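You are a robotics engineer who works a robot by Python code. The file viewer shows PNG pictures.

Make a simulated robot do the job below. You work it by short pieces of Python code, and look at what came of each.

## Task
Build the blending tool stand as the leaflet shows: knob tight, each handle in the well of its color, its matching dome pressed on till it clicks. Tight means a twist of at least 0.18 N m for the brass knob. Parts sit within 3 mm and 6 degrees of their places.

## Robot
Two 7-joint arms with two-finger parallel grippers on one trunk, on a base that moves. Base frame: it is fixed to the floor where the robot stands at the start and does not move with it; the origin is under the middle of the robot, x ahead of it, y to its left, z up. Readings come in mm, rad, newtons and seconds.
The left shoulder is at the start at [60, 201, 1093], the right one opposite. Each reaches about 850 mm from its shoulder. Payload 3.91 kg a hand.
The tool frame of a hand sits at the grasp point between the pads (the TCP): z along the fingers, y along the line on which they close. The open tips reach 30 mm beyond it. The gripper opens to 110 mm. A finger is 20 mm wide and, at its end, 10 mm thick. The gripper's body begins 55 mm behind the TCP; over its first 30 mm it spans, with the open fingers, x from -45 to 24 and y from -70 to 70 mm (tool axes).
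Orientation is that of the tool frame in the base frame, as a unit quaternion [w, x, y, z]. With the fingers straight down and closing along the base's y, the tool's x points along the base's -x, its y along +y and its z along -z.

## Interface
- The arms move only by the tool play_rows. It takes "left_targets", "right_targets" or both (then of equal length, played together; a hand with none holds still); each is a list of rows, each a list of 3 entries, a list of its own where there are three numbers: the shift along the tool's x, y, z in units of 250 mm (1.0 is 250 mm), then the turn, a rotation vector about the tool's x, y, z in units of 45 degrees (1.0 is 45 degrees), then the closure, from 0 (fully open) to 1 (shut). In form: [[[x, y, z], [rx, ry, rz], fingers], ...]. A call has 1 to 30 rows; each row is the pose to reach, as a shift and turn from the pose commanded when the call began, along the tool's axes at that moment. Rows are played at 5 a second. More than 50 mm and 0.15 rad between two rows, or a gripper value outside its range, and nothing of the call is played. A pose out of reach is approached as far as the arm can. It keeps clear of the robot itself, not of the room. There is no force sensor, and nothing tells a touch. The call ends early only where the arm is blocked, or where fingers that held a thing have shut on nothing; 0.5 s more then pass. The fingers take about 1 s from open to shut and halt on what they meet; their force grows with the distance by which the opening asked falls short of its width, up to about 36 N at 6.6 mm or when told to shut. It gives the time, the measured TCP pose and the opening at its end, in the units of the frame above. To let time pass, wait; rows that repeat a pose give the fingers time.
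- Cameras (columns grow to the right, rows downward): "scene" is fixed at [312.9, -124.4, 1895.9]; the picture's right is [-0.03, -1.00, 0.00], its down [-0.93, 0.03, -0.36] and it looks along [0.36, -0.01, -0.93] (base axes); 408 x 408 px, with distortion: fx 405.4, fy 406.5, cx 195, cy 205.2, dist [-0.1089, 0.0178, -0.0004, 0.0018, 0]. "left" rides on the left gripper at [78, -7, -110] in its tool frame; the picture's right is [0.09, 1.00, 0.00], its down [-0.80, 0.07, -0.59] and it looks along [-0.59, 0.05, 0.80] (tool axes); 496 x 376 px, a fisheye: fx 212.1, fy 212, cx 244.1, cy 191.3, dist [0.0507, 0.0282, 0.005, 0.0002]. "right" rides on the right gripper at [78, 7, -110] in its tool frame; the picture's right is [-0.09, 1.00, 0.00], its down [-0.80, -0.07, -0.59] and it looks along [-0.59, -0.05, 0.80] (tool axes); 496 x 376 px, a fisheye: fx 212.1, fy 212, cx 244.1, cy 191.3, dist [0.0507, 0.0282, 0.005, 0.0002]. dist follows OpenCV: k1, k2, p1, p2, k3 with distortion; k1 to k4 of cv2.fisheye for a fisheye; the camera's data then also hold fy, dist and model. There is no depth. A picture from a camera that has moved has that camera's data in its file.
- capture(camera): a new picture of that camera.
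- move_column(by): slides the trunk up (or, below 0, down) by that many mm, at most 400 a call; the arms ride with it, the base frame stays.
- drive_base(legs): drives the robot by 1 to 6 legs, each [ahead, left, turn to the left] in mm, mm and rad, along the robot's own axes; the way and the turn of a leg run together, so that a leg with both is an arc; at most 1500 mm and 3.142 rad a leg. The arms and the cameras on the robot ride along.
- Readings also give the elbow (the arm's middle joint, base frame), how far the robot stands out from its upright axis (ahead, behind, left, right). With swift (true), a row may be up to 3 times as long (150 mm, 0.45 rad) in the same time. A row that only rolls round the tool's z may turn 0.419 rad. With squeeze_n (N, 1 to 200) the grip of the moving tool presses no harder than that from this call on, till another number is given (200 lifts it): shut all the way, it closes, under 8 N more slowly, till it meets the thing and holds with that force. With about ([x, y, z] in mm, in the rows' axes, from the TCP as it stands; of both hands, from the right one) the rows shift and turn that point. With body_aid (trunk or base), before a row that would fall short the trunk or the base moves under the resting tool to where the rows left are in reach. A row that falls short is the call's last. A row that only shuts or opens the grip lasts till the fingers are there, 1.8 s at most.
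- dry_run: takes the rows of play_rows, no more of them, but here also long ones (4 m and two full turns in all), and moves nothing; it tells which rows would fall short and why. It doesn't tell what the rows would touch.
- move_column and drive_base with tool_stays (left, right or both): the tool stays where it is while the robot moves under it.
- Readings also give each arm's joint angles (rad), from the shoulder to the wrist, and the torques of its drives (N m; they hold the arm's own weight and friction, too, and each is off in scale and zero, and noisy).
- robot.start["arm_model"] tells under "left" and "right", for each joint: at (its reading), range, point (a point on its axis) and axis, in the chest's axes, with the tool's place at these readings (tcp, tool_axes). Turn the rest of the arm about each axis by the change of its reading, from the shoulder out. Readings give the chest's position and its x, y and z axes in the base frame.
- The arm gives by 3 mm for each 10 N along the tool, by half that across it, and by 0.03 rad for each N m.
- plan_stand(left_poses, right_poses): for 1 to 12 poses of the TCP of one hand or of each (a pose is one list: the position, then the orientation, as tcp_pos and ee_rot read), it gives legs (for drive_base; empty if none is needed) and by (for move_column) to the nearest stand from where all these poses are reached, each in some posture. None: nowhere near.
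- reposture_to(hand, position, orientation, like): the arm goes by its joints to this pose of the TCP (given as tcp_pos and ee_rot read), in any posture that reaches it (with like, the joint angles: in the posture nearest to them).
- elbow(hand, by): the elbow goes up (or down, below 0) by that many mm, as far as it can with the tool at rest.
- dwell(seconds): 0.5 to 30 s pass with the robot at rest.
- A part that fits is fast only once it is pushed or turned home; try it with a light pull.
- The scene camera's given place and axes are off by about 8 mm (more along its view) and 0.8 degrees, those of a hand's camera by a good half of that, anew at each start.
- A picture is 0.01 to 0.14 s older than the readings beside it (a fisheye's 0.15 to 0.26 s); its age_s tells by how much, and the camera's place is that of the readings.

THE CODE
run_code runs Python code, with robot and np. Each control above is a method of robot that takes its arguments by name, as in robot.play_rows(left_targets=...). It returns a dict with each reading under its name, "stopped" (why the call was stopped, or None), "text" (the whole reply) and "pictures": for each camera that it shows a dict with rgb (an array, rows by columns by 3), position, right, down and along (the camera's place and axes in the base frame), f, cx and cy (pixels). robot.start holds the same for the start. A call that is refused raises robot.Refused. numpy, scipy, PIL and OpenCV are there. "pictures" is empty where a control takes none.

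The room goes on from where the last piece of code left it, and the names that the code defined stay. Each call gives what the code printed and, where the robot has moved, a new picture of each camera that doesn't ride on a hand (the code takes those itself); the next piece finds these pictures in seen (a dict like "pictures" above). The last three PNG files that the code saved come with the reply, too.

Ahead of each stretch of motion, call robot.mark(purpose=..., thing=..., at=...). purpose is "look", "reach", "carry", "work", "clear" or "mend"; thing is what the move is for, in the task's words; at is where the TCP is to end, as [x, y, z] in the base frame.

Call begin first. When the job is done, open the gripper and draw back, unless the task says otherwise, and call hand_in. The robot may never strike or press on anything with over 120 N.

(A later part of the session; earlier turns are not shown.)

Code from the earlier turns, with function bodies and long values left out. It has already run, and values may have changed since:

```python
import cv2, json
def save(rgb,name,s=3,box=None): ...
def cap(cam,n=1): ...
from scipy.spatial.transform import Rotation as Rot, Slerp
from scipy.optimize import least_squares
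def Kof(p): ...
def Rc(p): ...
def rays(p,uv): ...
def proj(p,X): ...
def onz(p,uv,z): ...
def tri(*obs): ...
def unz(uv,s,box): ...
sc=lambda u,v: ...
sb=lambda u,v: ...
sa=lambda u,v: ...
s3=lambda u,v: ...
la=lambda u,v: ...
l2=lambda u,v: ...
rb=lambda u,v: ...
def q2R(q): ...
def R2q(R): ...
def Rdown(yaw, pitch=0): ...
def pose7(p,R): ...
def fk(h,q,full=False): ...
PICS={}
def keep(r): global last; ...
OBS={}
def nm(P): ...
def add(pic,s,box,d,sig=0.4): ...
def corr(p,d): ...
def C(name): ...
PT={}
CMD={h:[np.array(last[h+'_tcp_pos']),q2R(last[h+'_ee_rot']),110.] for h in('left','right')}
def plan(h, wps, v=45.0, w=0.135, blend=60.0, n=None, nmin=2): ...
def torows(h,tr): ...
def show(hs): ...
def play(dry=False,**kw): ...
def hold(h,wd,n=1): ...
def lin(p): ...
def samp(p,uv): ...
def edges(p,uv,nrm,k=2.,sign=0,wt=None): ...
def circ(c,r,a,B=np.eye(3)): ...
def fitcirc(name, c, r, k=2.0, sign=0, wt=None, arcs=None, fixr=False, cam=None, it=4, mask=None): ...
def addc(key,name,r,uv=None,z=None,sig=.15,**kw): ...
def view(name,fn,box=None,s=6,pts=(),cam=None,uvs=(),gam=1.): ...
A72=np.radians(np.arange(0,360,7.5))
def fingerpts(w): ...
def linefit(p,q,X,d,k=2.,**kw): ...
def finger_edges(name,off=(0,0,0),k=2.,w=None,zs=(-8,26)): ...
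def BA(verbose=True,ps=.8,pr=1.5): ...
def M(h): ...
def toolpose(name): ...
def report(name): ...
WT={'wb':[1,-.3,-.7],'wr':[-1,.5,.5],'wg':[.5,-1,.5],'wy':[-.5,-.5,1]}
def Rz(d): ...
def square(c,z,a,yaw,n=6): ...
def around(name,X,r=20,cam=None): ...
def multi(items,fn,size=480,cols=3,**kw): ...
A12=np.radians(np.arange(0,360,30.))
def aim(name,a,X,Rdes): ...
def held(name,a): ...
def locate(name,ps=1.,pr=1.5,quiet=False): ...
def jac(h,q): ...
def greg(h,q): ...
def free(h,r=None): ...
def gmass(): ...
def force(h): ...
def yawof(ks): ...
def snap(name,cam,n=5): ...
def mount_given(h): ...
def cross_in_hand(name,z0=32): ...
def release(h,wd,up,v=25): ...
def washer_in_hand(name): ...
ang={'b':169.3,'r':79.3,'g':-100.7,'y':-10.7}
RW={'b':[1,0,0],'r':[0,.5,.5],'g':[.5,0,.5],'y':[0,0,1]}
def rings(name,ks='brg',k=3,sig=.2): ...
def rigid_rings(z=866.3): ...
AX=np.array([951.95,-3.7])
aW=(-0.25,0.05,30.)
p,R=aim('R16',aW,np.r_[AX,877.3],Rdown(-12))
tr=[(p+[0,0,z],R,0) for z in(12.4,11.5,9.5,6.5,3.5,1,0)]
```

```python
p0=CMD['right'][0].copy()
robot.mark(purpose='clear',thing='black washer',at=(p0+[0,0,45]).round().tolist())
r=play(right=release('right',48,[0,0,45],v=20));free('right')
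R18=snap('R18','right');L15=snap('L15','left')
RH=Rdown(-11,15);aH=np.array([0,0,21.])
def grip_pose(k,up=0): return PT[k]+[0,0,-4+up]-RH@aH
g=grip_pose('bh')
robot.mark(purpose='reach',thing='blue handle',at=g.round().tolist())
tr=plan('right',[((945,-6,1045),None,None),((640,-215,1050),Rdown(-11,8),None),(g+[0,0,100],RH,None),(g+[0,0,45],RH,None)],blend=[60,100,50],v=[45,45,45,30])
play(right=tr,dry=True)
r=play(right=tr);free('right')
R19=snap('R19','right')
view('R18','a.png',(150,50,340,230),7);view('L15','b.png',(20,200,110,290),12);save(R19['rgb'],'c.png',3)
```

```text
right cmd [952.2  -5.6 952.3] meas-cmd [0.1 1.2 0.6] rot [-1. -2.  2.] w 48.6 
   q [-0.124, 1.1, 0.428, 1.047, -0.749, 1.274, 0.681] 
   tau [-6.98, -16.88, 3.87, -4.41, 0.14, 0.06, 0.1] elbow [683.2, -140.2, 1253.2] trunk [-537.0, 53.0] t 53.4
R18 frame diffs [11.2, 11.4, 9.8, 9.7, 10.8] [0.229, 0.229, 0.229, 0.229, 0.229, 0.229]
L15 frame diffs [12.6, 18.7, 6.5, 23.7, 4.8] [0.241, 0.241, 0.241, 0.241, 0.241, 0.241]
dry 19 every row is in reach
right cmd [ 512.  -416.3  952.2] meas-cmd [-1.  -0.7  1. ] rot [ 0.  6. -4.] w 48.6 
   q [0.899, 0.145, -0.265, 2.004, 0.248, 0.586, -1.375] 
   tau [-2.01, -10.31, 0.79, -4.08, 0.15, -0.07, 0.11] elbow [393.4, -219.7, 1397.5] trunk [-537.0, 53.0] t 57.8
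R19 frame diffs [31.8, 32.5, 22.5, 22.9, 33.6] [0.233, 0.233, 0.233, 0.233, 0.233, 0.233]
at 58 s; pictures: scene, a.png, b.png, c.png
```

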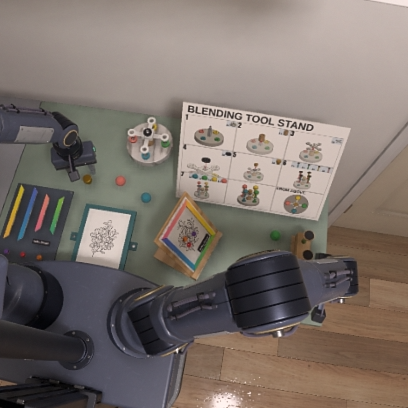

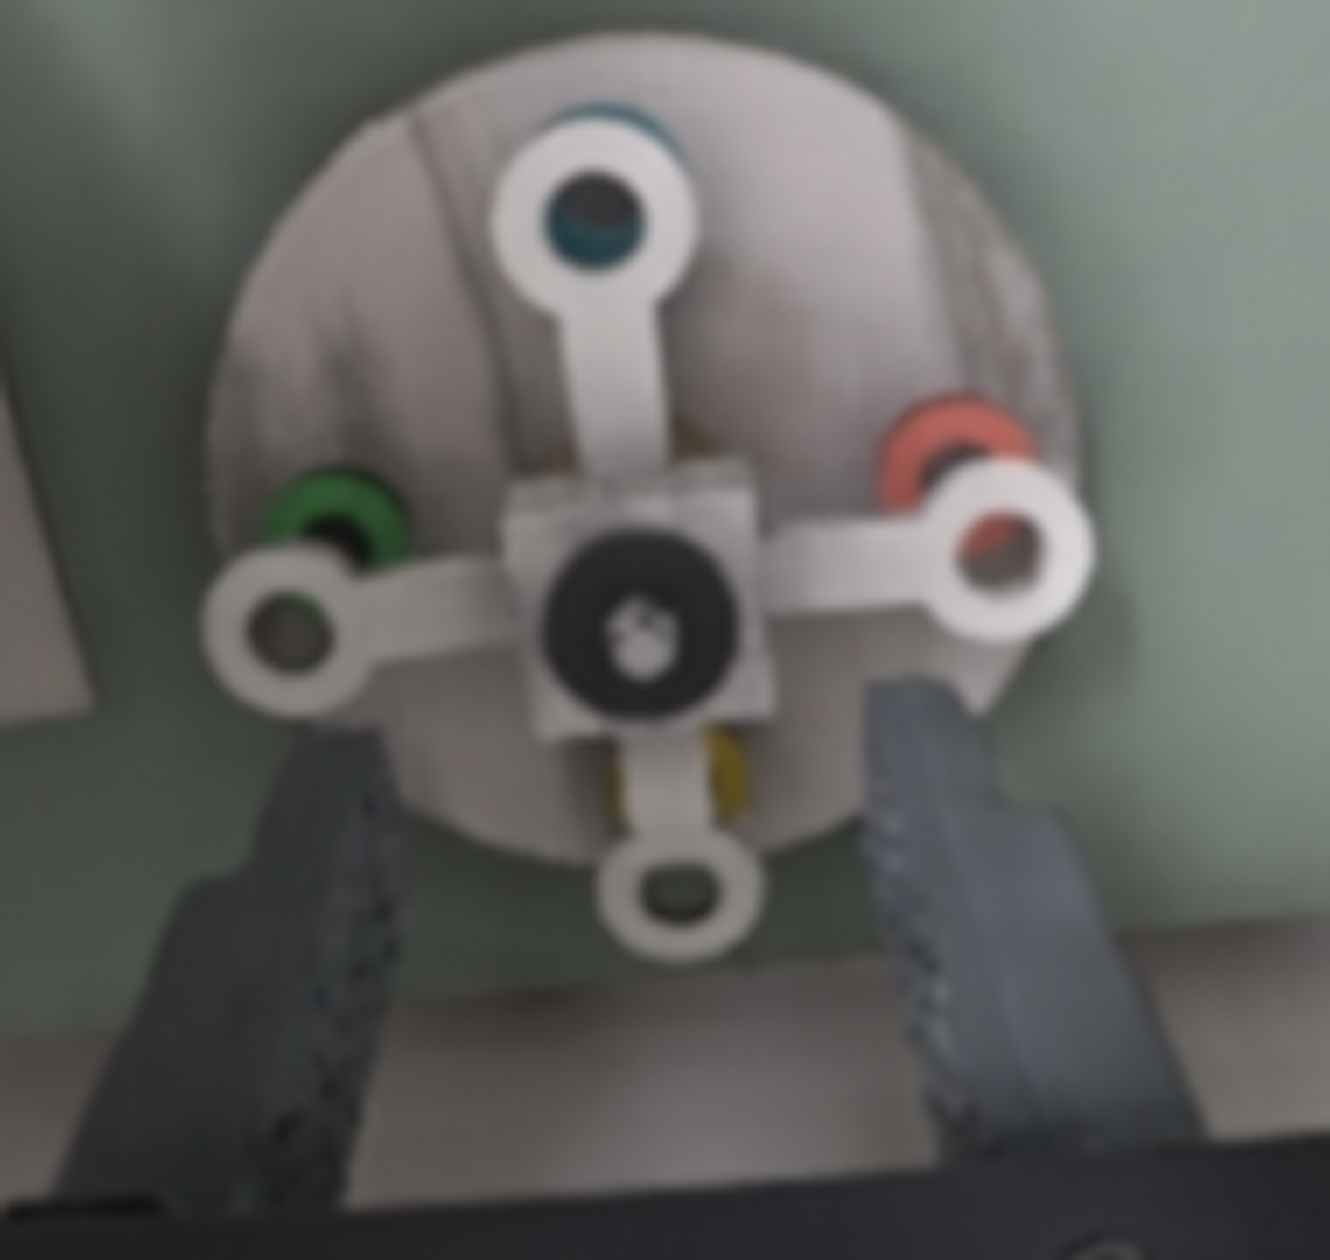

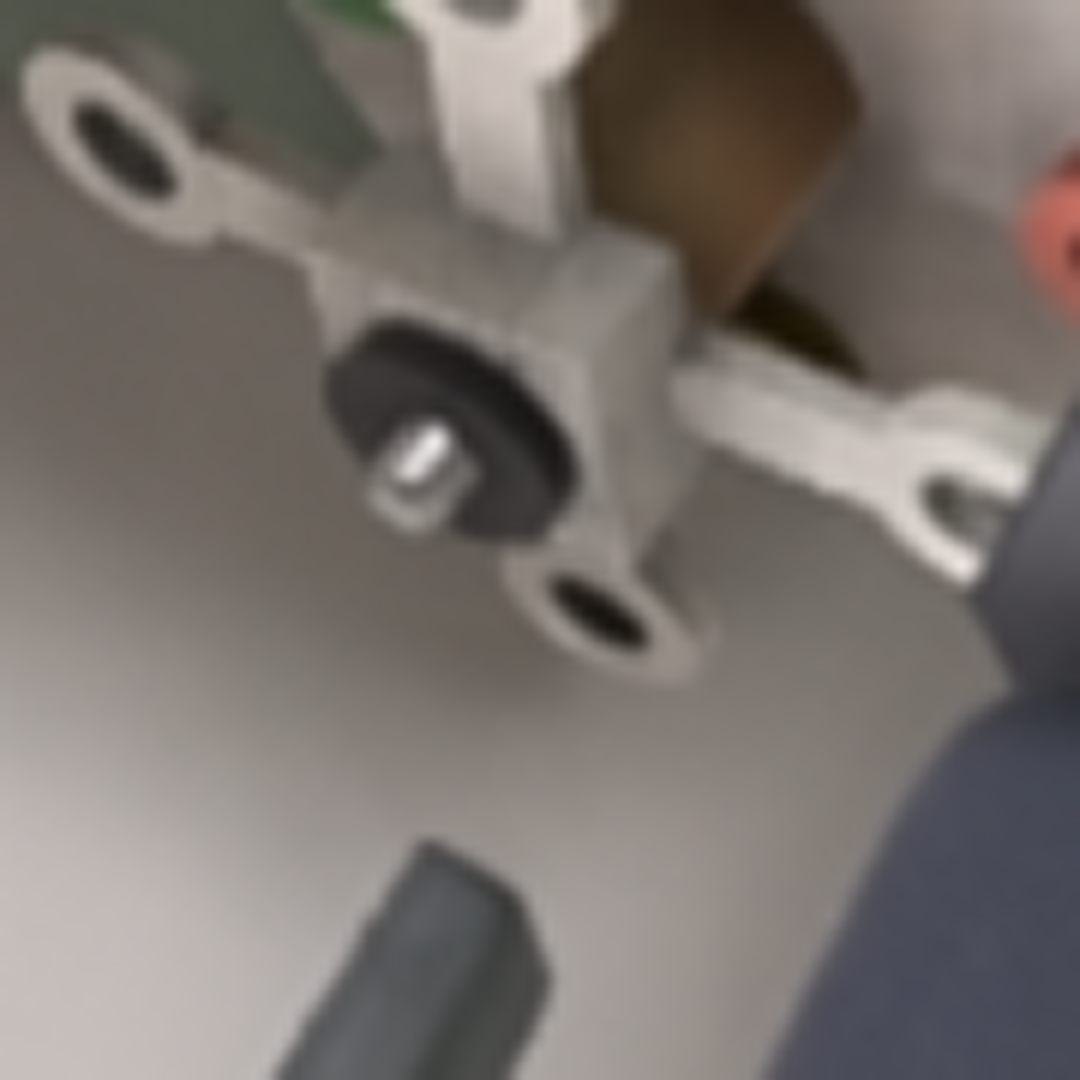

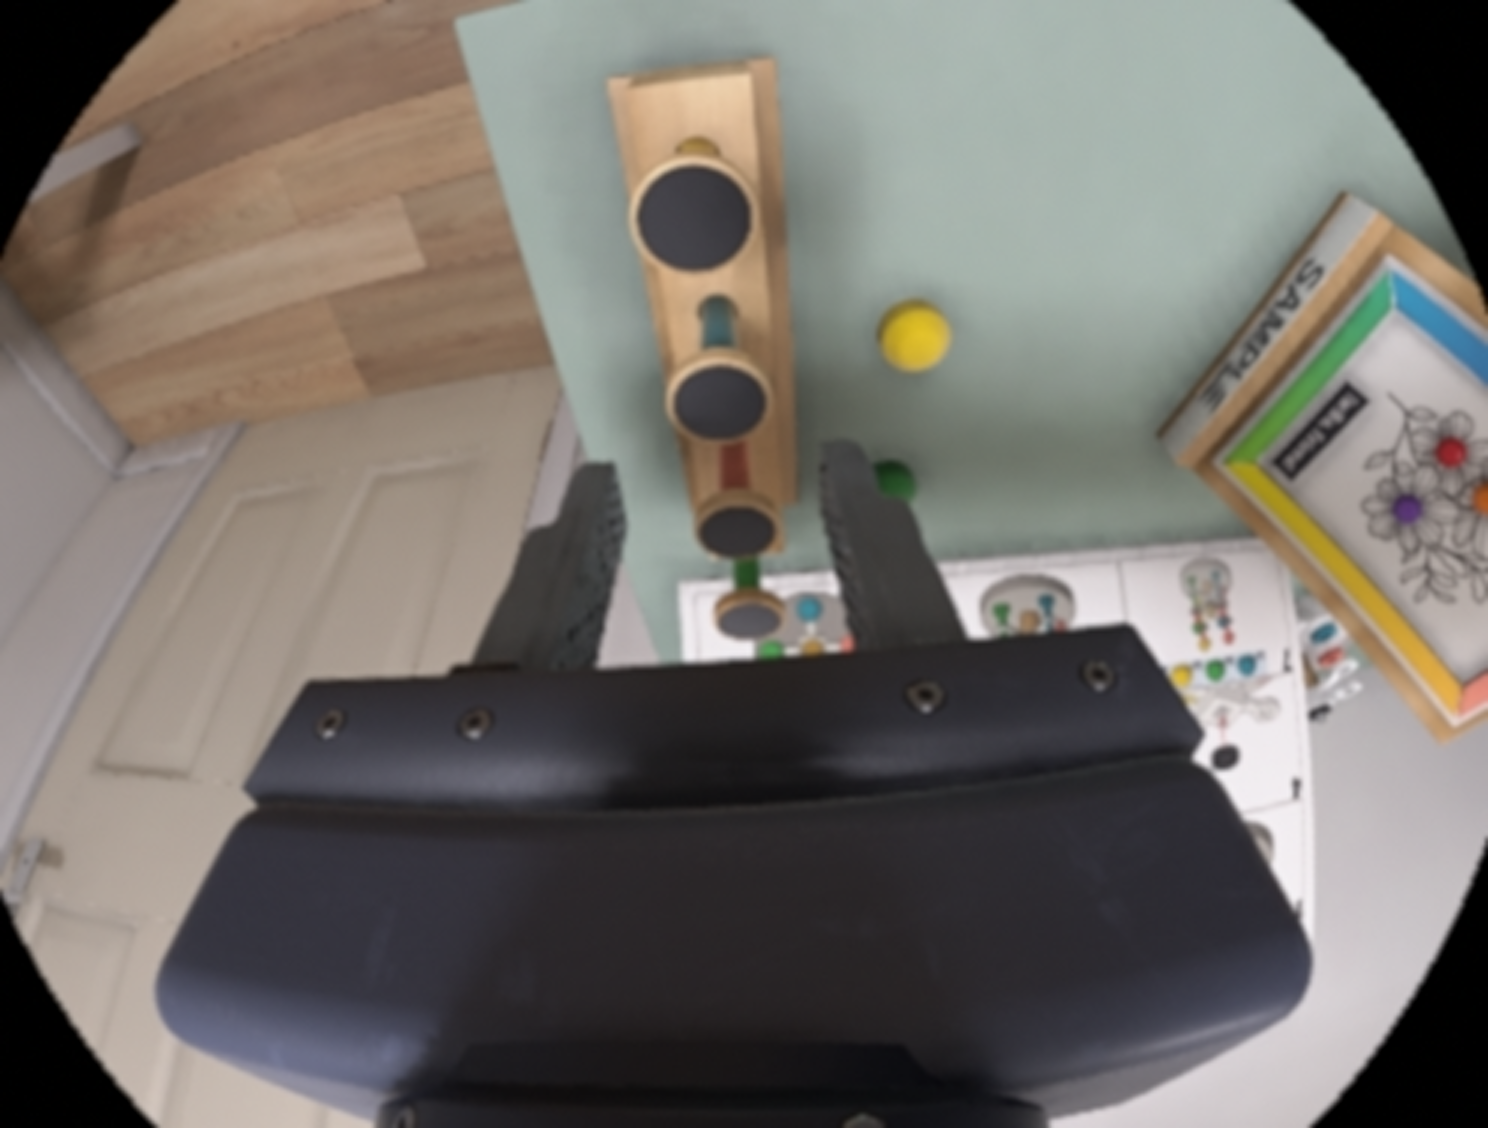

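```python
L16=snap('L16','left');free('left')
# transfer features from L12 by patch tracking
def track(src,dst,keys=None,r=7,sig=None):
    a=cv2.cvtColor(PICS[src]['rgbf'],cv2.COLOR_RGB2GRAY);b=cv2.cvtColor(PICS[dst]['rgbf'],cv2.COLOR_RGB2GRAY);qa,qb=C(src),C(dst);out={}
    for k in keys or [k for k in OBS if src in OBS[k] and k in PT]:
        u,s=OBS[k][src];g=np.stack(np.meshgrid(np.arange(-r,r+1.),np.arange(-r,r+1.)),-1).reshape(-1,2)+u
        z=PT[k][2];g2=proj(qb,onz(qa,g,z));u2=proj(qb,onz(qa,u,z))[0];A=samp(PICS[src],g);A=(A-A.mean(0))/A.std()
        def f(d):
            B=samp(PICS[dst],g2+d);return ((B-B.mean(0))/B.std()-A).ravel()
        so=least_squares(f,[0,0.],diff_step=None,loss='soft_l1',f_scale=.2);OBS[k][dst]=(u2+so.x,sig or s);out[k]=(so.x.round(1).tolist(),round(float(so.fun.std()),2))
    print(out)
track('L12','L16',['rb','rg','ry','wb','foot','rivet','knob']);locate('L16')
kn=PT['knob']
KW=[-.5,-.5,1]
for n_,far in(('L16',8),('L7',104)):
    for z in(820,823): print(n_,'top',fitcirc(n_,np.r_[kn[:2],z],12.5,wt=KW,k=2,arcs=[(far-85,far+85)])[:3])
    print(n_,'bot',fitcirc(n_,np.r_[kn[:2],799],12.5,wt=KW,k=2,arcs=[(far+100,far+260)])[:3])
pm=[circ(np.r_[kn[:2],821],12.5,A12),circ(np.r_[kn[:2],799],12.5,A12)]
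multi([(n_,np.r_[kn[:2],812],r_,p_) for p_ in([],pm) for n_,r_ in(('L16',22),('L7',20),('R4',16))],'a.png')
```

```text
L16 frame diffs [12.6, 11.8, 14.1, 2.1, 3.3] [0.245, 0.245, 0.245, 0.245, 0.245, 0.245]
{'rb': ([1.6, 0.1], 0.27), 'rg': ([1.4, -0.5], 0.46), 'ry': ([1.5, -0.2], 0.82), 'wb': ([1.3, 0.0], 0.29), 'foot': ([1.1, -0.5], 0.32), 'rivet': ([1.0, 0.7], 0.19), 'knob': ([1.3, 0.5], 0.02)}
loc L16 [-1.2 -0.3 -0.8  0.2 -0.3 -0.8] {'knob': [-0.0, -0.5], 'wb': [-0.1, 0.3], 'rivet': [-0.0, 0.0], 'rb': [-0.2, -0.0], 'rg': [0.1, -0.1], 'ry': [0.1, -0.0], 'foot': [0.0, 0.4]}
L16 est [833.3 180.6 886.5] est-read [-1.  -0.6  1.6] [1. 2. 2.] est-cmd [-2.   0.5  1.5] [-1. -2. -0.]
L16 top (array([834.893, 180.291, 820.   ]), np.float64(12.863081440541425), np.float64(0.09444232814902594))
L16 top (array([833.555, 179.937, 823.   ]), np.float64(12.647889968346881), np.float64(0.09444227031447004))
L16 bot (array([836.57 , 180.698, 799.   ]), np.float64(12.065977695539399), np.float64(0.26885713917486853))
L7 top (array([832.82 , 181.923, 820.   ]), np.float64(12.563741087589863), np.float64(0.03893277248499492))
L7 top (array([833.248, 179.838, 823.   ]), np.float64(12.416266896947535), np.float64(0.038932519227093024))
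code12:29: RuntimeWarning: Mean of empty slice.
  return c,r,np.sqrt((s.fun**2).mean()),e[ok]
numpy/_core/_methods.py:144: RuntimeWarning: invalid value encountered in scalar divide
  ret = ret.dtype.type(ret / rcount)
L7 bot (array([833.565, 180.081, 799.   ]), np.float64(12.5), np.float64(nan))
at 58 s; pictures: a.png
```

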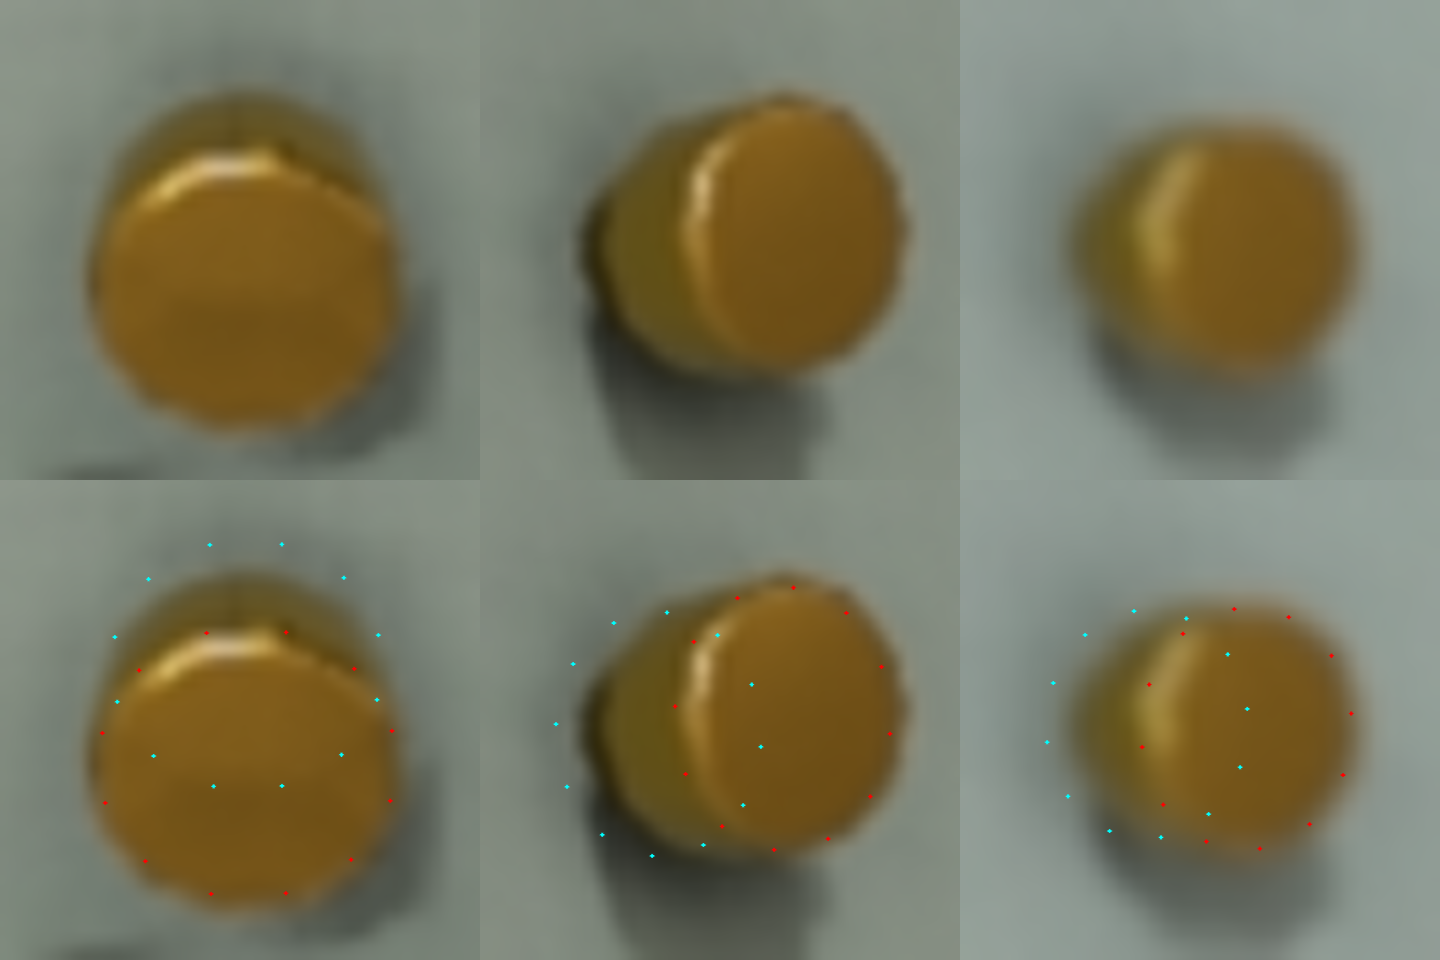

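```python
p,R=aim('L16',(0,0,30),[833.4,179.85,803.5],Rdown(12));print(p)
robot.mark(purpose='reach',thing='brass knob',at=p.round().tolist())
tr=plan('left',[(p,R,38)],v=22);tr+=[(p,R,0)]
r=play(left=tr,squeeze_n=25);force('left')
L17=snap('L17','left');m=M('left')
for z in(9.5,10.5,11.5): print(fitcirc('L17',(0,0,z),12.5,wt=KW,k=3,cam=m,arcs=[(95,265)])[:3])
view('L17','a.png',(170,110,320,230),8,[circ((0,0,10.5),12.5,A12),circ((0,0,27),13,A12)],cam=m)
track('L16','L17',['rivet','wb']);locate('L17')
```

```text
[835.406 179.39  831.975]
left cmd [835.4 179.4 832. ] meas-cmd [-0.9  1.5  1.1] rot [ 3.  5. -5.] w 25.7 
   q [-0.312, 0.918, -0.227, 1.833, -0.356, 0.492, 0.888] 
   tau [-5.95, -18.06, 0.32, -2.27, 0.03, -0.08, -0.01] elbow [719.7, 274.1, 1313.3] trunk [-537.0, 53.0] t 60.1
force on tool [0.3 0.9 0. ] dtau [-0.62  0.18  0.35  0.03  0.07 -0.08  0.03]
L17 frame diffs [24.2, 1.7, 3.2, 3.0, 2.3] [0.222, 0.222, 0.222, 0.222, 0.222, 0.222]
(array([0.654, 0.109, 9.5  ]), np.float64(12.44384312933939), np.float64(0.13633457531377066))
(array([-0.   ,  0.172, 10.5  ]), np.float64(12.545485033353945), np.float64(0.13633454302193282))
(array([-0.655,  0.236, 11.5  ]), np.float64(12.64712874206632), np.float64(0.13633437619883207))
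{'rivet': ([2.5, 1.5], 0.5), 'wb': ([1.4, 0.6], 0.31)}
loc L17 [-1.8 -0.7 -0.2  0.2 -0.4 -1.5] {'wb': [0.0, 0.2], 'rivet': [-0.1, -0.2]}
L17 est [833.8 180.1 833.4] est-read [-0.7 -0.8  0.3] [-2. -2.  3.] est-cmd [-1.6  0.7  1.4] [ 1.  2. -2.]
at 60 s; pictures: scene, a.png
```

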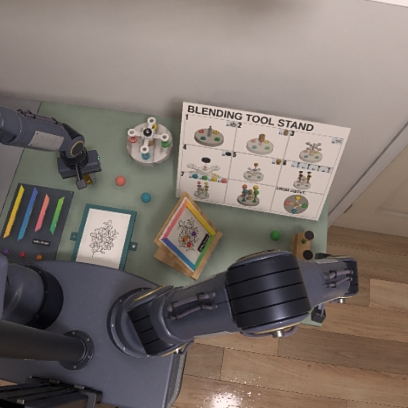

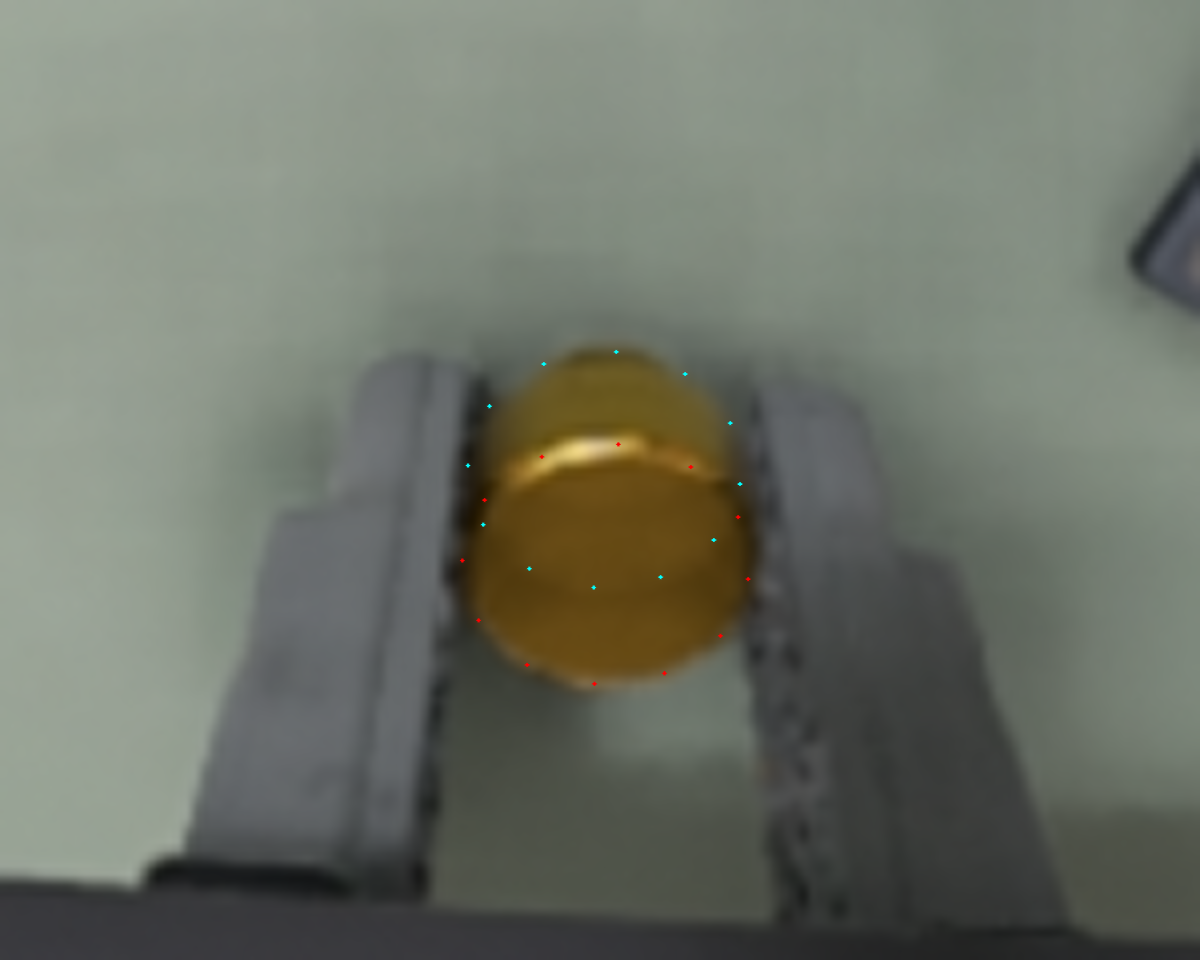

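```python
robot.mark(purpose='carry',thing='brass knob',at=[952,-4,922])
aK=(0.1,0.17,34.7);p0=CMD['left'][0].copy();p,R=aim('L8',aK,np.r_[AX,895],Rdown(20))
tr=plan('left',[(np.r_[p0[:2],965],None,None),(np.r_[p[:2],965],R,None),(p,R,None)],blend=[80,22],v=[45,40,14])
r=play(left=tr);r=keep(robot.dwell(seconds=.5));free('left');show(['left'])
L18=snap('L18','left');save(L18['rgb'],'a.png',3)
rings('L18','brg');locate('L18');print(held('L18',aK))
play(left=[(p,Rot.from_euler('z',-a,degrees=True).as_matrix()@R,0) for a in np.arange(20,181,20)],dry=True)
print(r['text'])
```

```text
left cmd [954.8  -4.6 927.3] meas-cmd [-0.8  0.5  2.6] rot [-0. -1. -3.] w 25.6 
   q [-0.473, 1.216, -0.14, 0.892, -0.208, 1.187, 1.049] 
   tau [-7.55, -27.1, 0.19, -5.03, -0.03, 0.01, -0.08] elbow [732.3, 181.2, 1251.2] trunk [-537.0, 53.0] t 63.2
left cmd [954.8  -4.6 927.3] meas-cmd [-0.9  0.4  2.8] rot [-0. -1. -3.] w 25.6 
   q [-0.473, 1.216, -0.14, 0.892, -0.208, 1.187, 1.049] 
   tau [-7.34, -26.62, 0.2, -5.35, -0.06, -0.03, -0.05] elbow [732.3, 181.2, 1251.2] trunk [-537.0, 53.0] t 63.7
L18 frame diffs [13.9, 18.1, 26.1, 14.0, 25.6] [0.222, 0.222, 0.222, 0.222, 0.222, 0.222]
rb L18 [903.5   7.1 865.5] r 6.46 rms 0.22 72
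rr L18 [961.   47.2 865.5] r 5.71 rms 0.67 69
rg L18 [943.4 -51.4 865.5] r 6.36 rms 0.47 72
loc L18 [-1.4 -0.7 -0.7  0.  -0.9  0.9] {'rb': [0.1, -0.3], 'rr': [-0.5, 0.4], 'rg': [0.1, -0.0]}
L18 est [953.1  -5.6 929.9] est-read [-0.8 -1.4 -0.2] [ 1. -2. -0.] est-cmd [-1.7 -1.   2.6] [ 1. -3. -3.]
[953.102  -5.329 895.183]
dry 9 every row is in reach
time: 63.7
left_tcp_pos: [953.9, -4.2, 930.1]
left_ee_rot: [0.001, -0.173, 0.985, 0.002]
left_gripper_width: 25.6
left_joint angles: [-0.473, 1.216, -0.14, 0.892, -0.208, 1.187, 1.049]
left_joint torques: [-7.34, -26.62, 0.2, -5.35, -0.06, -0.03, -0.05]
left_elbow: [732.3, 181.2, 1251.2]
right_tcp_pos: [511.1, -417.1, 953.3]
right_ee_rot: [0.127, 0.097, 0.987, -0.013]
right_gripper_width: 48.6
right_joint angles: [0.897, 0.141, -0.265, 2.005, 0.244, 0.588, -1.372]
right_joint torques: [-1.56, -9.81, 0.79, -4.3, 0.23, -0.05, 0.07]
right_elbow: [393.7, -216.6, 1394.6]
trunk travel left (down, up): [-537.0, 53.0]
robot x, y, heading: [372.5, 144.2, -0.193]
stands out: [648.0, 287.0, 294.0, 580.0]
chest position: [375.5, 143.4, 1092.4]
chest axes: [[0.9812, -0.1929, -0.0018], [0.1929, 0.9812, 0.0014], [0.0015, -0.0017, 1.0]]
at 64 s; pictures: scene, a.png
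```

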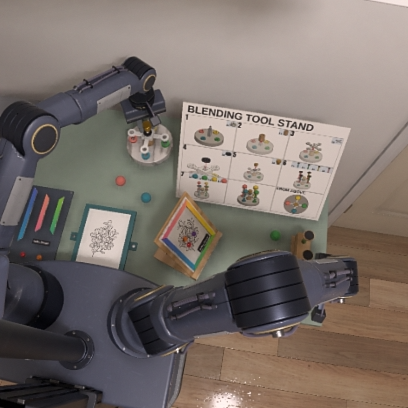

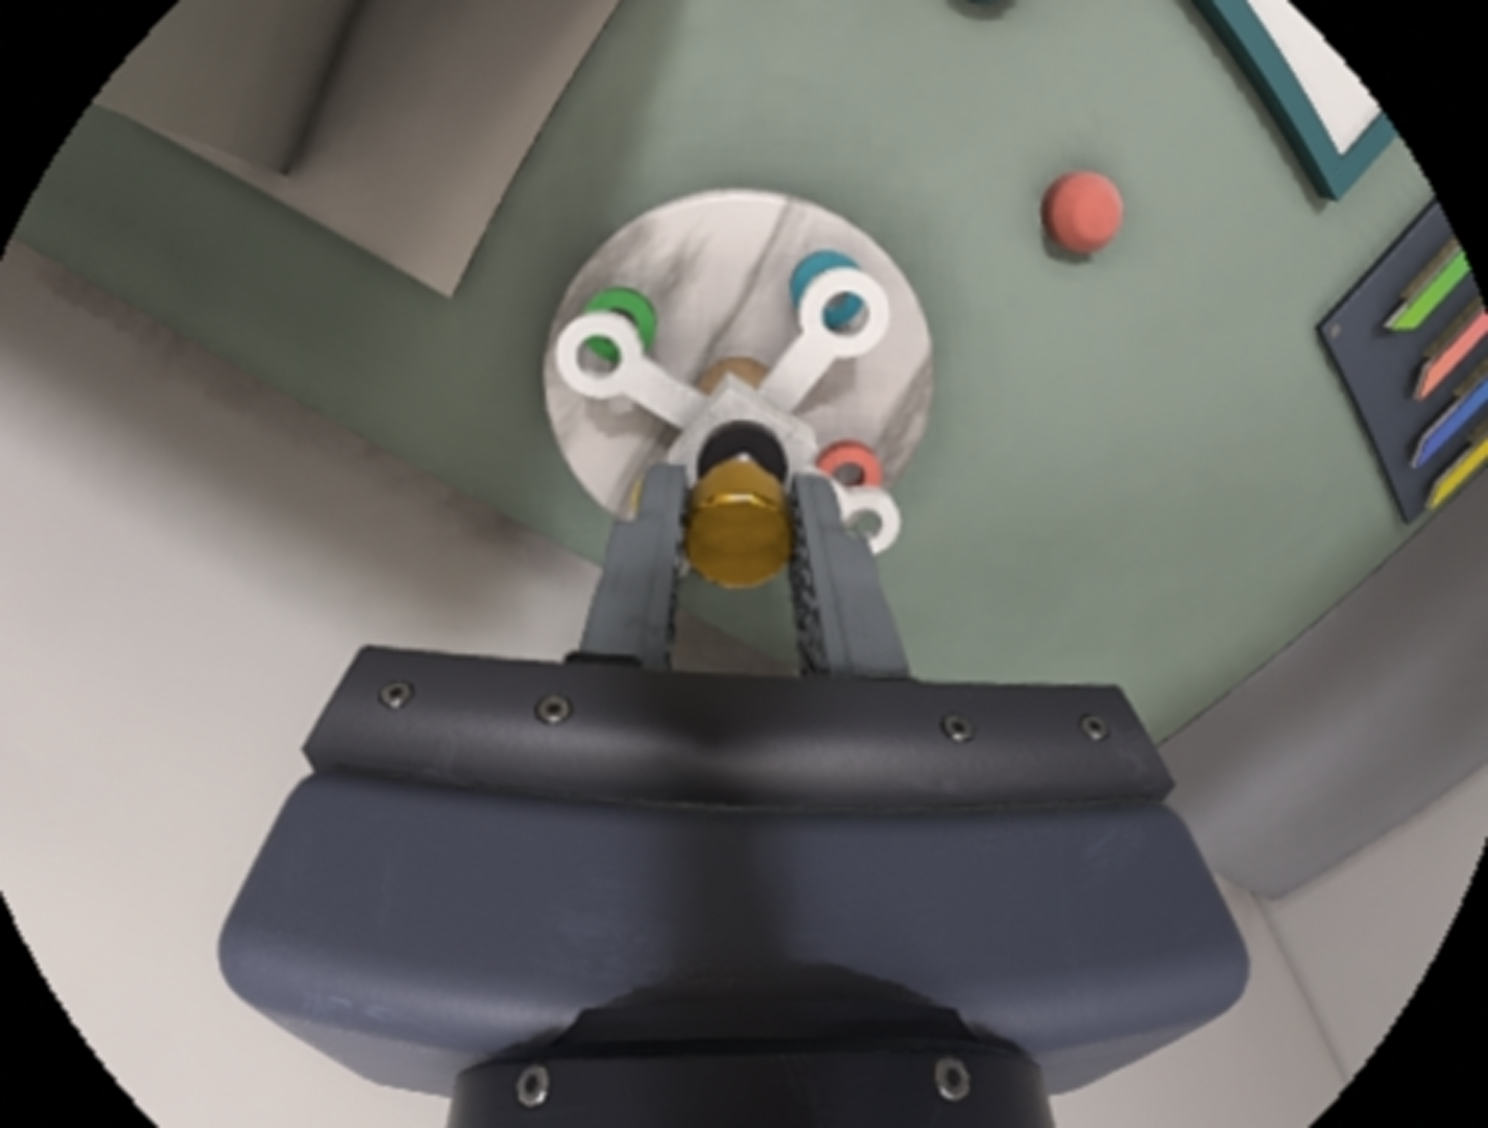

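```python
def ringfit(name,c,k=2.,sig=.2,skip=None):
    p=PICS[name];q=C(name);X=PT['r'+c].copy();a=np.radians(np.arange(0,360,6.));ao=np.radians(ang[c]+np.arange(-140,141,5.))
    view_az=np.arctan2(*(X-q['position'])[1::-1]);slope=np.linalg.norm((X-q['position'])[:2])/(q['position'][2]-X[2])
    # keep only occluding edges of the top face when seen at a slant
    if slope>.2: a=a[np.cos(a-view_az)<.25];ao=ao[np.cos(ao-view_az)>-.25]
    A=np.r_[a,ao];rad=np.r_[a*0+6.5,ao*0+12.1];sg=np.r_[a*0+1,ao*0-1];b=0
    P=lambda c_,da=0:np.r_[c_[:2],X[2]]+rad[:,None]*np.c_[np.cos(A+da),np.sin(A+da),A*0]
    for it in range(4):
        uv=proj(q,P(X));tg=proj(q,P(X,.01))-uv;n=np.c_[tg[:,1],-tg[:,0]];n/=np.linalg.norm(n,axis=1)[:,None];n*=(np.sign(((uv-proj(q,X))*n).sum(1))*sg)[:,None]
        e,ok,g=edges(p,uv,n,k if it<2 else 1.5,sign=1)
        s=least_squares(lambda x:(((proj(q,P(x))-e)*n).sum(1)+x[2])[ok],np.r_[X[:2],0],loss='cauchy',f_scale=.2);X[:2]=s.x[:2]
    OBS['r'+c][name]=(proj(q,X)[0],sig);print('r'+c,name,X.round(2),'bias',s.x[2].round(2),'med',np.median(np.abs(s.fun)).round(2),ok.sum(),'/',len(ok))
def rings(name,ks='brg',k=3,sig=.2):
    for c in ks: ringfit(name,c,k,sig)
for n_,ks in(('L10','brgy'),('R15','brg'),('R16','brgy'),('R17','brgy'),('R18','brgy'),('L18','brg'),('L12','bg'),('L16','bg')): rings(n_,ks)
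add('L18',3,(0,0),dict(foot=(452,297,.6),rivet=(1335,331)),.4);add('R18',7,(150,50),dict(foot=(96,706,.6),stud=(644,654)),.4);add('R17',7,(150,50),dict(stud=(634,822)),.3)
for k in('yh','bh','rh','gh'): addc(k,'R19',13,sign=1,k=3)
add('R19',3,(0,0),dict(redpin=(1451,452,.6),purpin=(1407,509,.6),corner=(455,18,.8),fb=(808,609),fw=(1225,756),f7g=(1215,670)),.4)
BA(['wr','wb','wg','wy','stud','rb','rr','rg','ry','yh','bh','rh','gh']);rigid_rings()
AX=np.mean([PT[k] for k in('wr','wb','wg','wy')],0)[:2];locate('L18');print(AX,held('L18',aK))
def standpts(): return [np.vstack([circ(PT['r'+c],r_,A12) for c in 'brgy' for r_ in(6.5,12.1)]),circ(np.r_[AX,877],13,A72),circ(np.r_[AX,823],71.5,A72)]
view('L18','a.png',(165,55,325,205),8,standpts())
```

```text
rb L10 [903.01   5.42 865.52] bias -0.34 med 0.16 117 / 117
rr L10 [961.52  45.35 865.52] bias -0.33 med 0.12 74 / 74
rg L10 [943.44 -53.18 865.52] bias -0.19 med 0.22 72 / 72
ry L10 [1000.71  -13.06  865.52] bias -0.4 med 0.15 77 / 77
rb R15 [903.16   5.38 865.52] bias -0.41 med 0.09 117 / 117
rr R15 [961.43  45.08 865.52] bias -0.51 med 0.14 72 / 72
rg R15 [943.   -53.23 865.52] bias -0.4 med 0.14 74 / 74
rb R16 [902.98   5.42 865.52] bias -0.44 med 0.17 117 / 117
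rr R16 [961.26  45.29 865.52] bias -0.47 med 0.21 72 / 72
rg R16 [942.98 -53.3  865.52] bias -0.47 med 0.18 74 / 74
ry R16 [1001.21  -13.26  865.52] bias -0.39 med 0.12 76 / 76
rb R17 [902.94   5.36 865.52] bias -0.47 med 0.14 117 / 117
rr R17 [961.46  45.32 865.52] bias -0.5 med 0.21 72 / 72
rg R17 [943.19 -53.09 865.52] bias -0.12 med 0.21 74 / 74
ry R17 [1000.87  -13.24  865.52] bias -0.57 med 0.12 75 / 75
rb R18 [903.41   5.32 865.52] bias -0.39 med 0.22 117 / 117
rr R18 [962.79  45.72 865.52] bias -0.63 med 0.17 72 / 72
rg R18 [943.92 -53.98 865.52] bias -0.24 med 0.4 74 / 74
ry R18 [1003.07  -13.66  865.52] bias -0.55 med 0.16 75 / 75
rb L18 [903.28   5.3  865.52] bias -0.2 med 0.19 62 / 62
rr L18 [961.47  45.1  865.52] bias -0.25 med 0.08 51 / 77
rg L18 [943.07 -53.16 865.52] bias -0.28 med 0.18 66 / 66
rb L12 [902.91   5.49 865.52] bias -0.55 med 0.15 62 / 62
rg L12 [943.57 -53.64 865.52] bias -0.28 med 0.05 74 / 74
rb L16 [903.06   5.54 865.52] bias -0.34 med 0.17 61 / 61
rg L16 [942.9  -52.71 865.52] bias -0.28 med 0.11 74 / 74
yh R19 [ 464.1 -409.   890.8] r 13.09 rms 0.07 72
bh R19 [ 516.9 -418.9  890.9] r 12.91 rms 0.09 72
rh R19 [ 569.9 -429.1  890.9] r 13.01 rms 0.3 72
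gh R19 [ 622.3 -439.1  891.2] r 12.77 rms 0.23 71
L0 rms 0.24 [0.2 0.1 0.2 0.9 0.8 0.6] []
L1 rms 0.17 [-0.1  0.3 -0.4 -0.7 -0.5  0.5] []
L10 rms 0.26 [-0.1 -0.4  0.4  0.1 -0.3  0.3] [('stud', array([0.1, 1. ]))]
L12 rms 0.17 [-0.2  0.5 -0.1 -0.1 -0.1  0.1] []
L16 rms 0.18 [-0.6 -0.2 -0.7 -0.2 -1.  -0.3] []
L17 rms 0.1 [-1.3 -0.5  0.   0.2 -0.5 -0.8] []
L18 rms 0.18 [-1.  -0.4 -1.   0.4 -0.5 -0.5] []
L5 rms 0.14 [-0.9 -2.3 -0.2  0.3 -0.8  0.4] []
L7 rms 0.18 [-0.3  0.2  0.1 -0.2 -0.5  0.6] []
L8 rms 0.27 [ 1.   0.8  0.1 -0.2  1.3  0.2] []
L9 rms 0.16 [-0.   0.1 -0.4 -0.2  0.   0.1] []
R0 rms 0.21 [ 0.4 -0.5 -0.4  0.3  1.2  0.8] []
R1 rms 0.2 [-0.5 -0.4 -0.5 -0.4  0.5 -0.2] []
R10 rms 0.23 [ 0.1 -0.2  1.4 -0.   0.6  0.2] []
R12 rms 0.11 [-0.4 -0.3 -0.4  0.7 -0.3 -1.8] []
R13 rms 0.01 [ 0.5 -0.2 -0.   0.1  0.3  0. ] []
R15 rms 0.23 [ 0.7 -0.4 -2.1  0.8  0.6  0.1] []
R16 rms 0.08 [ 0.7  0.3  0.2 -0.   0.5  0.1] []
R17 rms 0.09 [ 0.2  0.3 -0.2 -0.4 -0.2  0.2] []
R18 rms 0.14 [-0.  -1.6  2.1  0.6  0.1 -0.5] []
R19 rms 0.11 [ 1.2 -0.  -0.5 -0.1  1.6  0.3] []
R2 rms 0.22 [-0.5  1.3  1.5 -0.6 -1.  -0.4] []
R4 rms 0.14 [ 0.2  0.1 -1.1  0.5 -0.8 -0.7] []
R5 rms 0.2 [-0.3  0.5 -0.1  0.2  0.3 -1.6] []
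R6 rms 0.16 [ 1.2  0.2  0.2 -0.2  0.5 -0.1] []
R7 rms 0.04 [ 1.1  0.6  0.3 -0.6  0.3  1. ] []
R8 rms 0.15 [ 0.3  0.  -0.4  0.3  0.1  0.3] []
R9 rms 0.11 [ 0.2 -1.3  2.4 -0.1 -0.7 -0.2] []
S0 rms 0.14  []
fingers left 89 0.23
fingers right 124 0.38
scene [ 0.3 -2.9 -7.5  7.8  2.7 -8.8] sd [2.3 2.6 1.  2.2 1.9 0.9]
left [-1.2  0.8 -4.3  5.5 -1.   7.4] sd [0.2 0.4 0.5 1.7 1.4 0.7]
right [2.2 1.1 2.  3.6 4.9 6.5] sd [0.2 0.4 0.4 1.5 1.1 0.7]
FB [-0.079  0.535 -0.4   -0.558] [array([  81.062,   -7.725, -113.184]), array([  73.512,    9.11 , -108.475])]
wr [960.9  45.8 829.8]; wb [902.9   5.7 828.6]; wg [942.5 -52.7 830.3]; wy [1001.   -13.   829.8]; stud [952.1  -3.4 887.6]; rb [902.9   5.6 865.5]; rr [960.9  45.4 866.3]; rg [942.9 -52.9 865.6]; ry [1000.4  -12.9  866.2]; yh [ 464.  -407.6  890.8]; bh [ 517.1 -417.5  890.7]; rh [ 570.2 -427.6  890.7]; gh [ 623.1 -437.5  890.8]; 
rings [952.03  -3.68   0.03 865.56]
loc L18 [-1.  -0.5 -0.8  0.3 -0.4  0. ] {'rivet': [0.1, -0.1], 'rb': [-0.0, -0.1], 'rr': [-0.1, 0.1], 'rg': [0.1, -0.0], 'foot': [-0.6, -0.1]}
L18 est [953.   -5.2 930. ] est-read [-0.9 -1.  -0.1] [ 1. -2.  1.] est-cmd [-1.8 -0.6  2.7] [ 0. -3. -2.]
[951.791  -3.569] [952.964  -4.946 895.322]
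at 64 s; pictures: a.png
```

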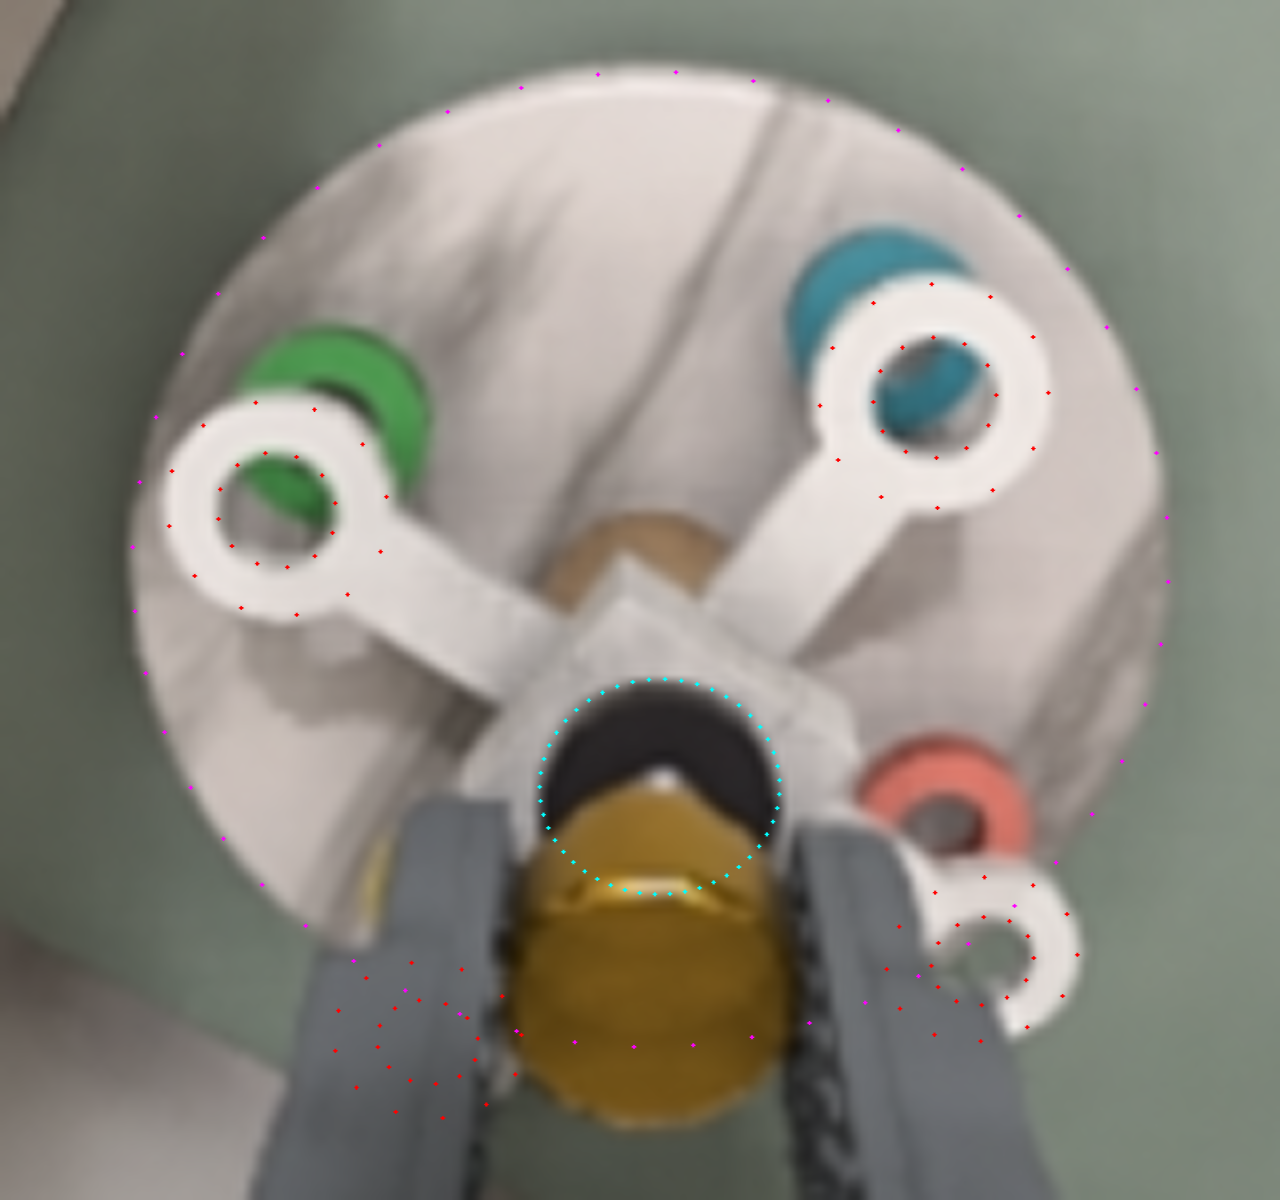

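```python
AX=np.array([951.9,-3.55]);m=M('left');print(fitcirc('L18',(0,0,10.5),12.5,wt=KW,k=3,cam=m,arcs=[(95,265)])[:3])
aK=(0.2,0.15,34.7)
p,R=aim('L18',aK,np.r_[AX,885],Rdown(20));print(p-CMD['left'][0])
r=play(left=[(p+[0,0,z],R,0) for z in(8.5,6,3.5,1.5,0)]);r=keep(robot.dwell(seconds=.5));force('left')
L19=snap('L19','left');rings('L19','brg');locate('L19');print(held('L19',aK));print(fitcirc('L19',(0,0,10.5),12.5,wt=KW,k=3,cam=m,arcs=[(95,265)])[:3])
view('L19','a.png',(160,55,330,210),8)
```

```text
(array([ 0.033,  0.428, 10.5  ]), np.float64(12.47539519504454), np.float64(0.089335127996463))
[ -0.876   1.622 -10.321]
left cmd [953.9  -3.  917. ] meas-cmd [-1.2  0.7  3.9] rot [ 1. -5. -5.] w 25.6 
   q [-0.464, 1.222, -0.138, 0.908, -0.206, 1.161, 1.044] 
   tau [-6.56, -22.29, 0.16, -4.05, 0.06, -0.37, -0.02] elbow [732.7, 182.9, 1252.1] trunk [-537.0, 53.0] t 64.9
force on tool [-0.6  1.   6.5] dtau [ 0.73  3.95 -0.19  1.3   0.06 -0.17  0.02]
L19 frame diffs [4.7, 17.5, 1.9, 2.9, 17.3] [0.25, 0.25, 0.25, 0.25, 0.25, 0.25]
rb L19 [902.91   5.   865.56] bias -0.31 med 0.18 63 / 63
rr L19 [961.52  44.92 865.56] bias -0.23 med 0.12 53 / 77
rg L19 [942.92 -53.96 865.56] bias -0.28 med 0.18 67 / 67
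loc L19 [ 0.7 -0.1  0.9 -0.2  0.5 -0.2] {'rb': [-0.1, -0.1], 'rr': [-0.0, 0.1], 'rg': [0.1, 0.1]}
L19 est [952.9  -3.1 920.6] est-read [ 0.2 -0.8 -0.3] [-2.  2.  3.] est-cmd [-1.  -0.1  3.7] [-2. -3. -3.]
[952.684  -3.065 885.934]
(array([ 0.153,  0.321, 10.5  ]), np.float64(12.53535221897417), np.float64(0.11215907651264999))
at 65 s; pictures: scene, a.png
```

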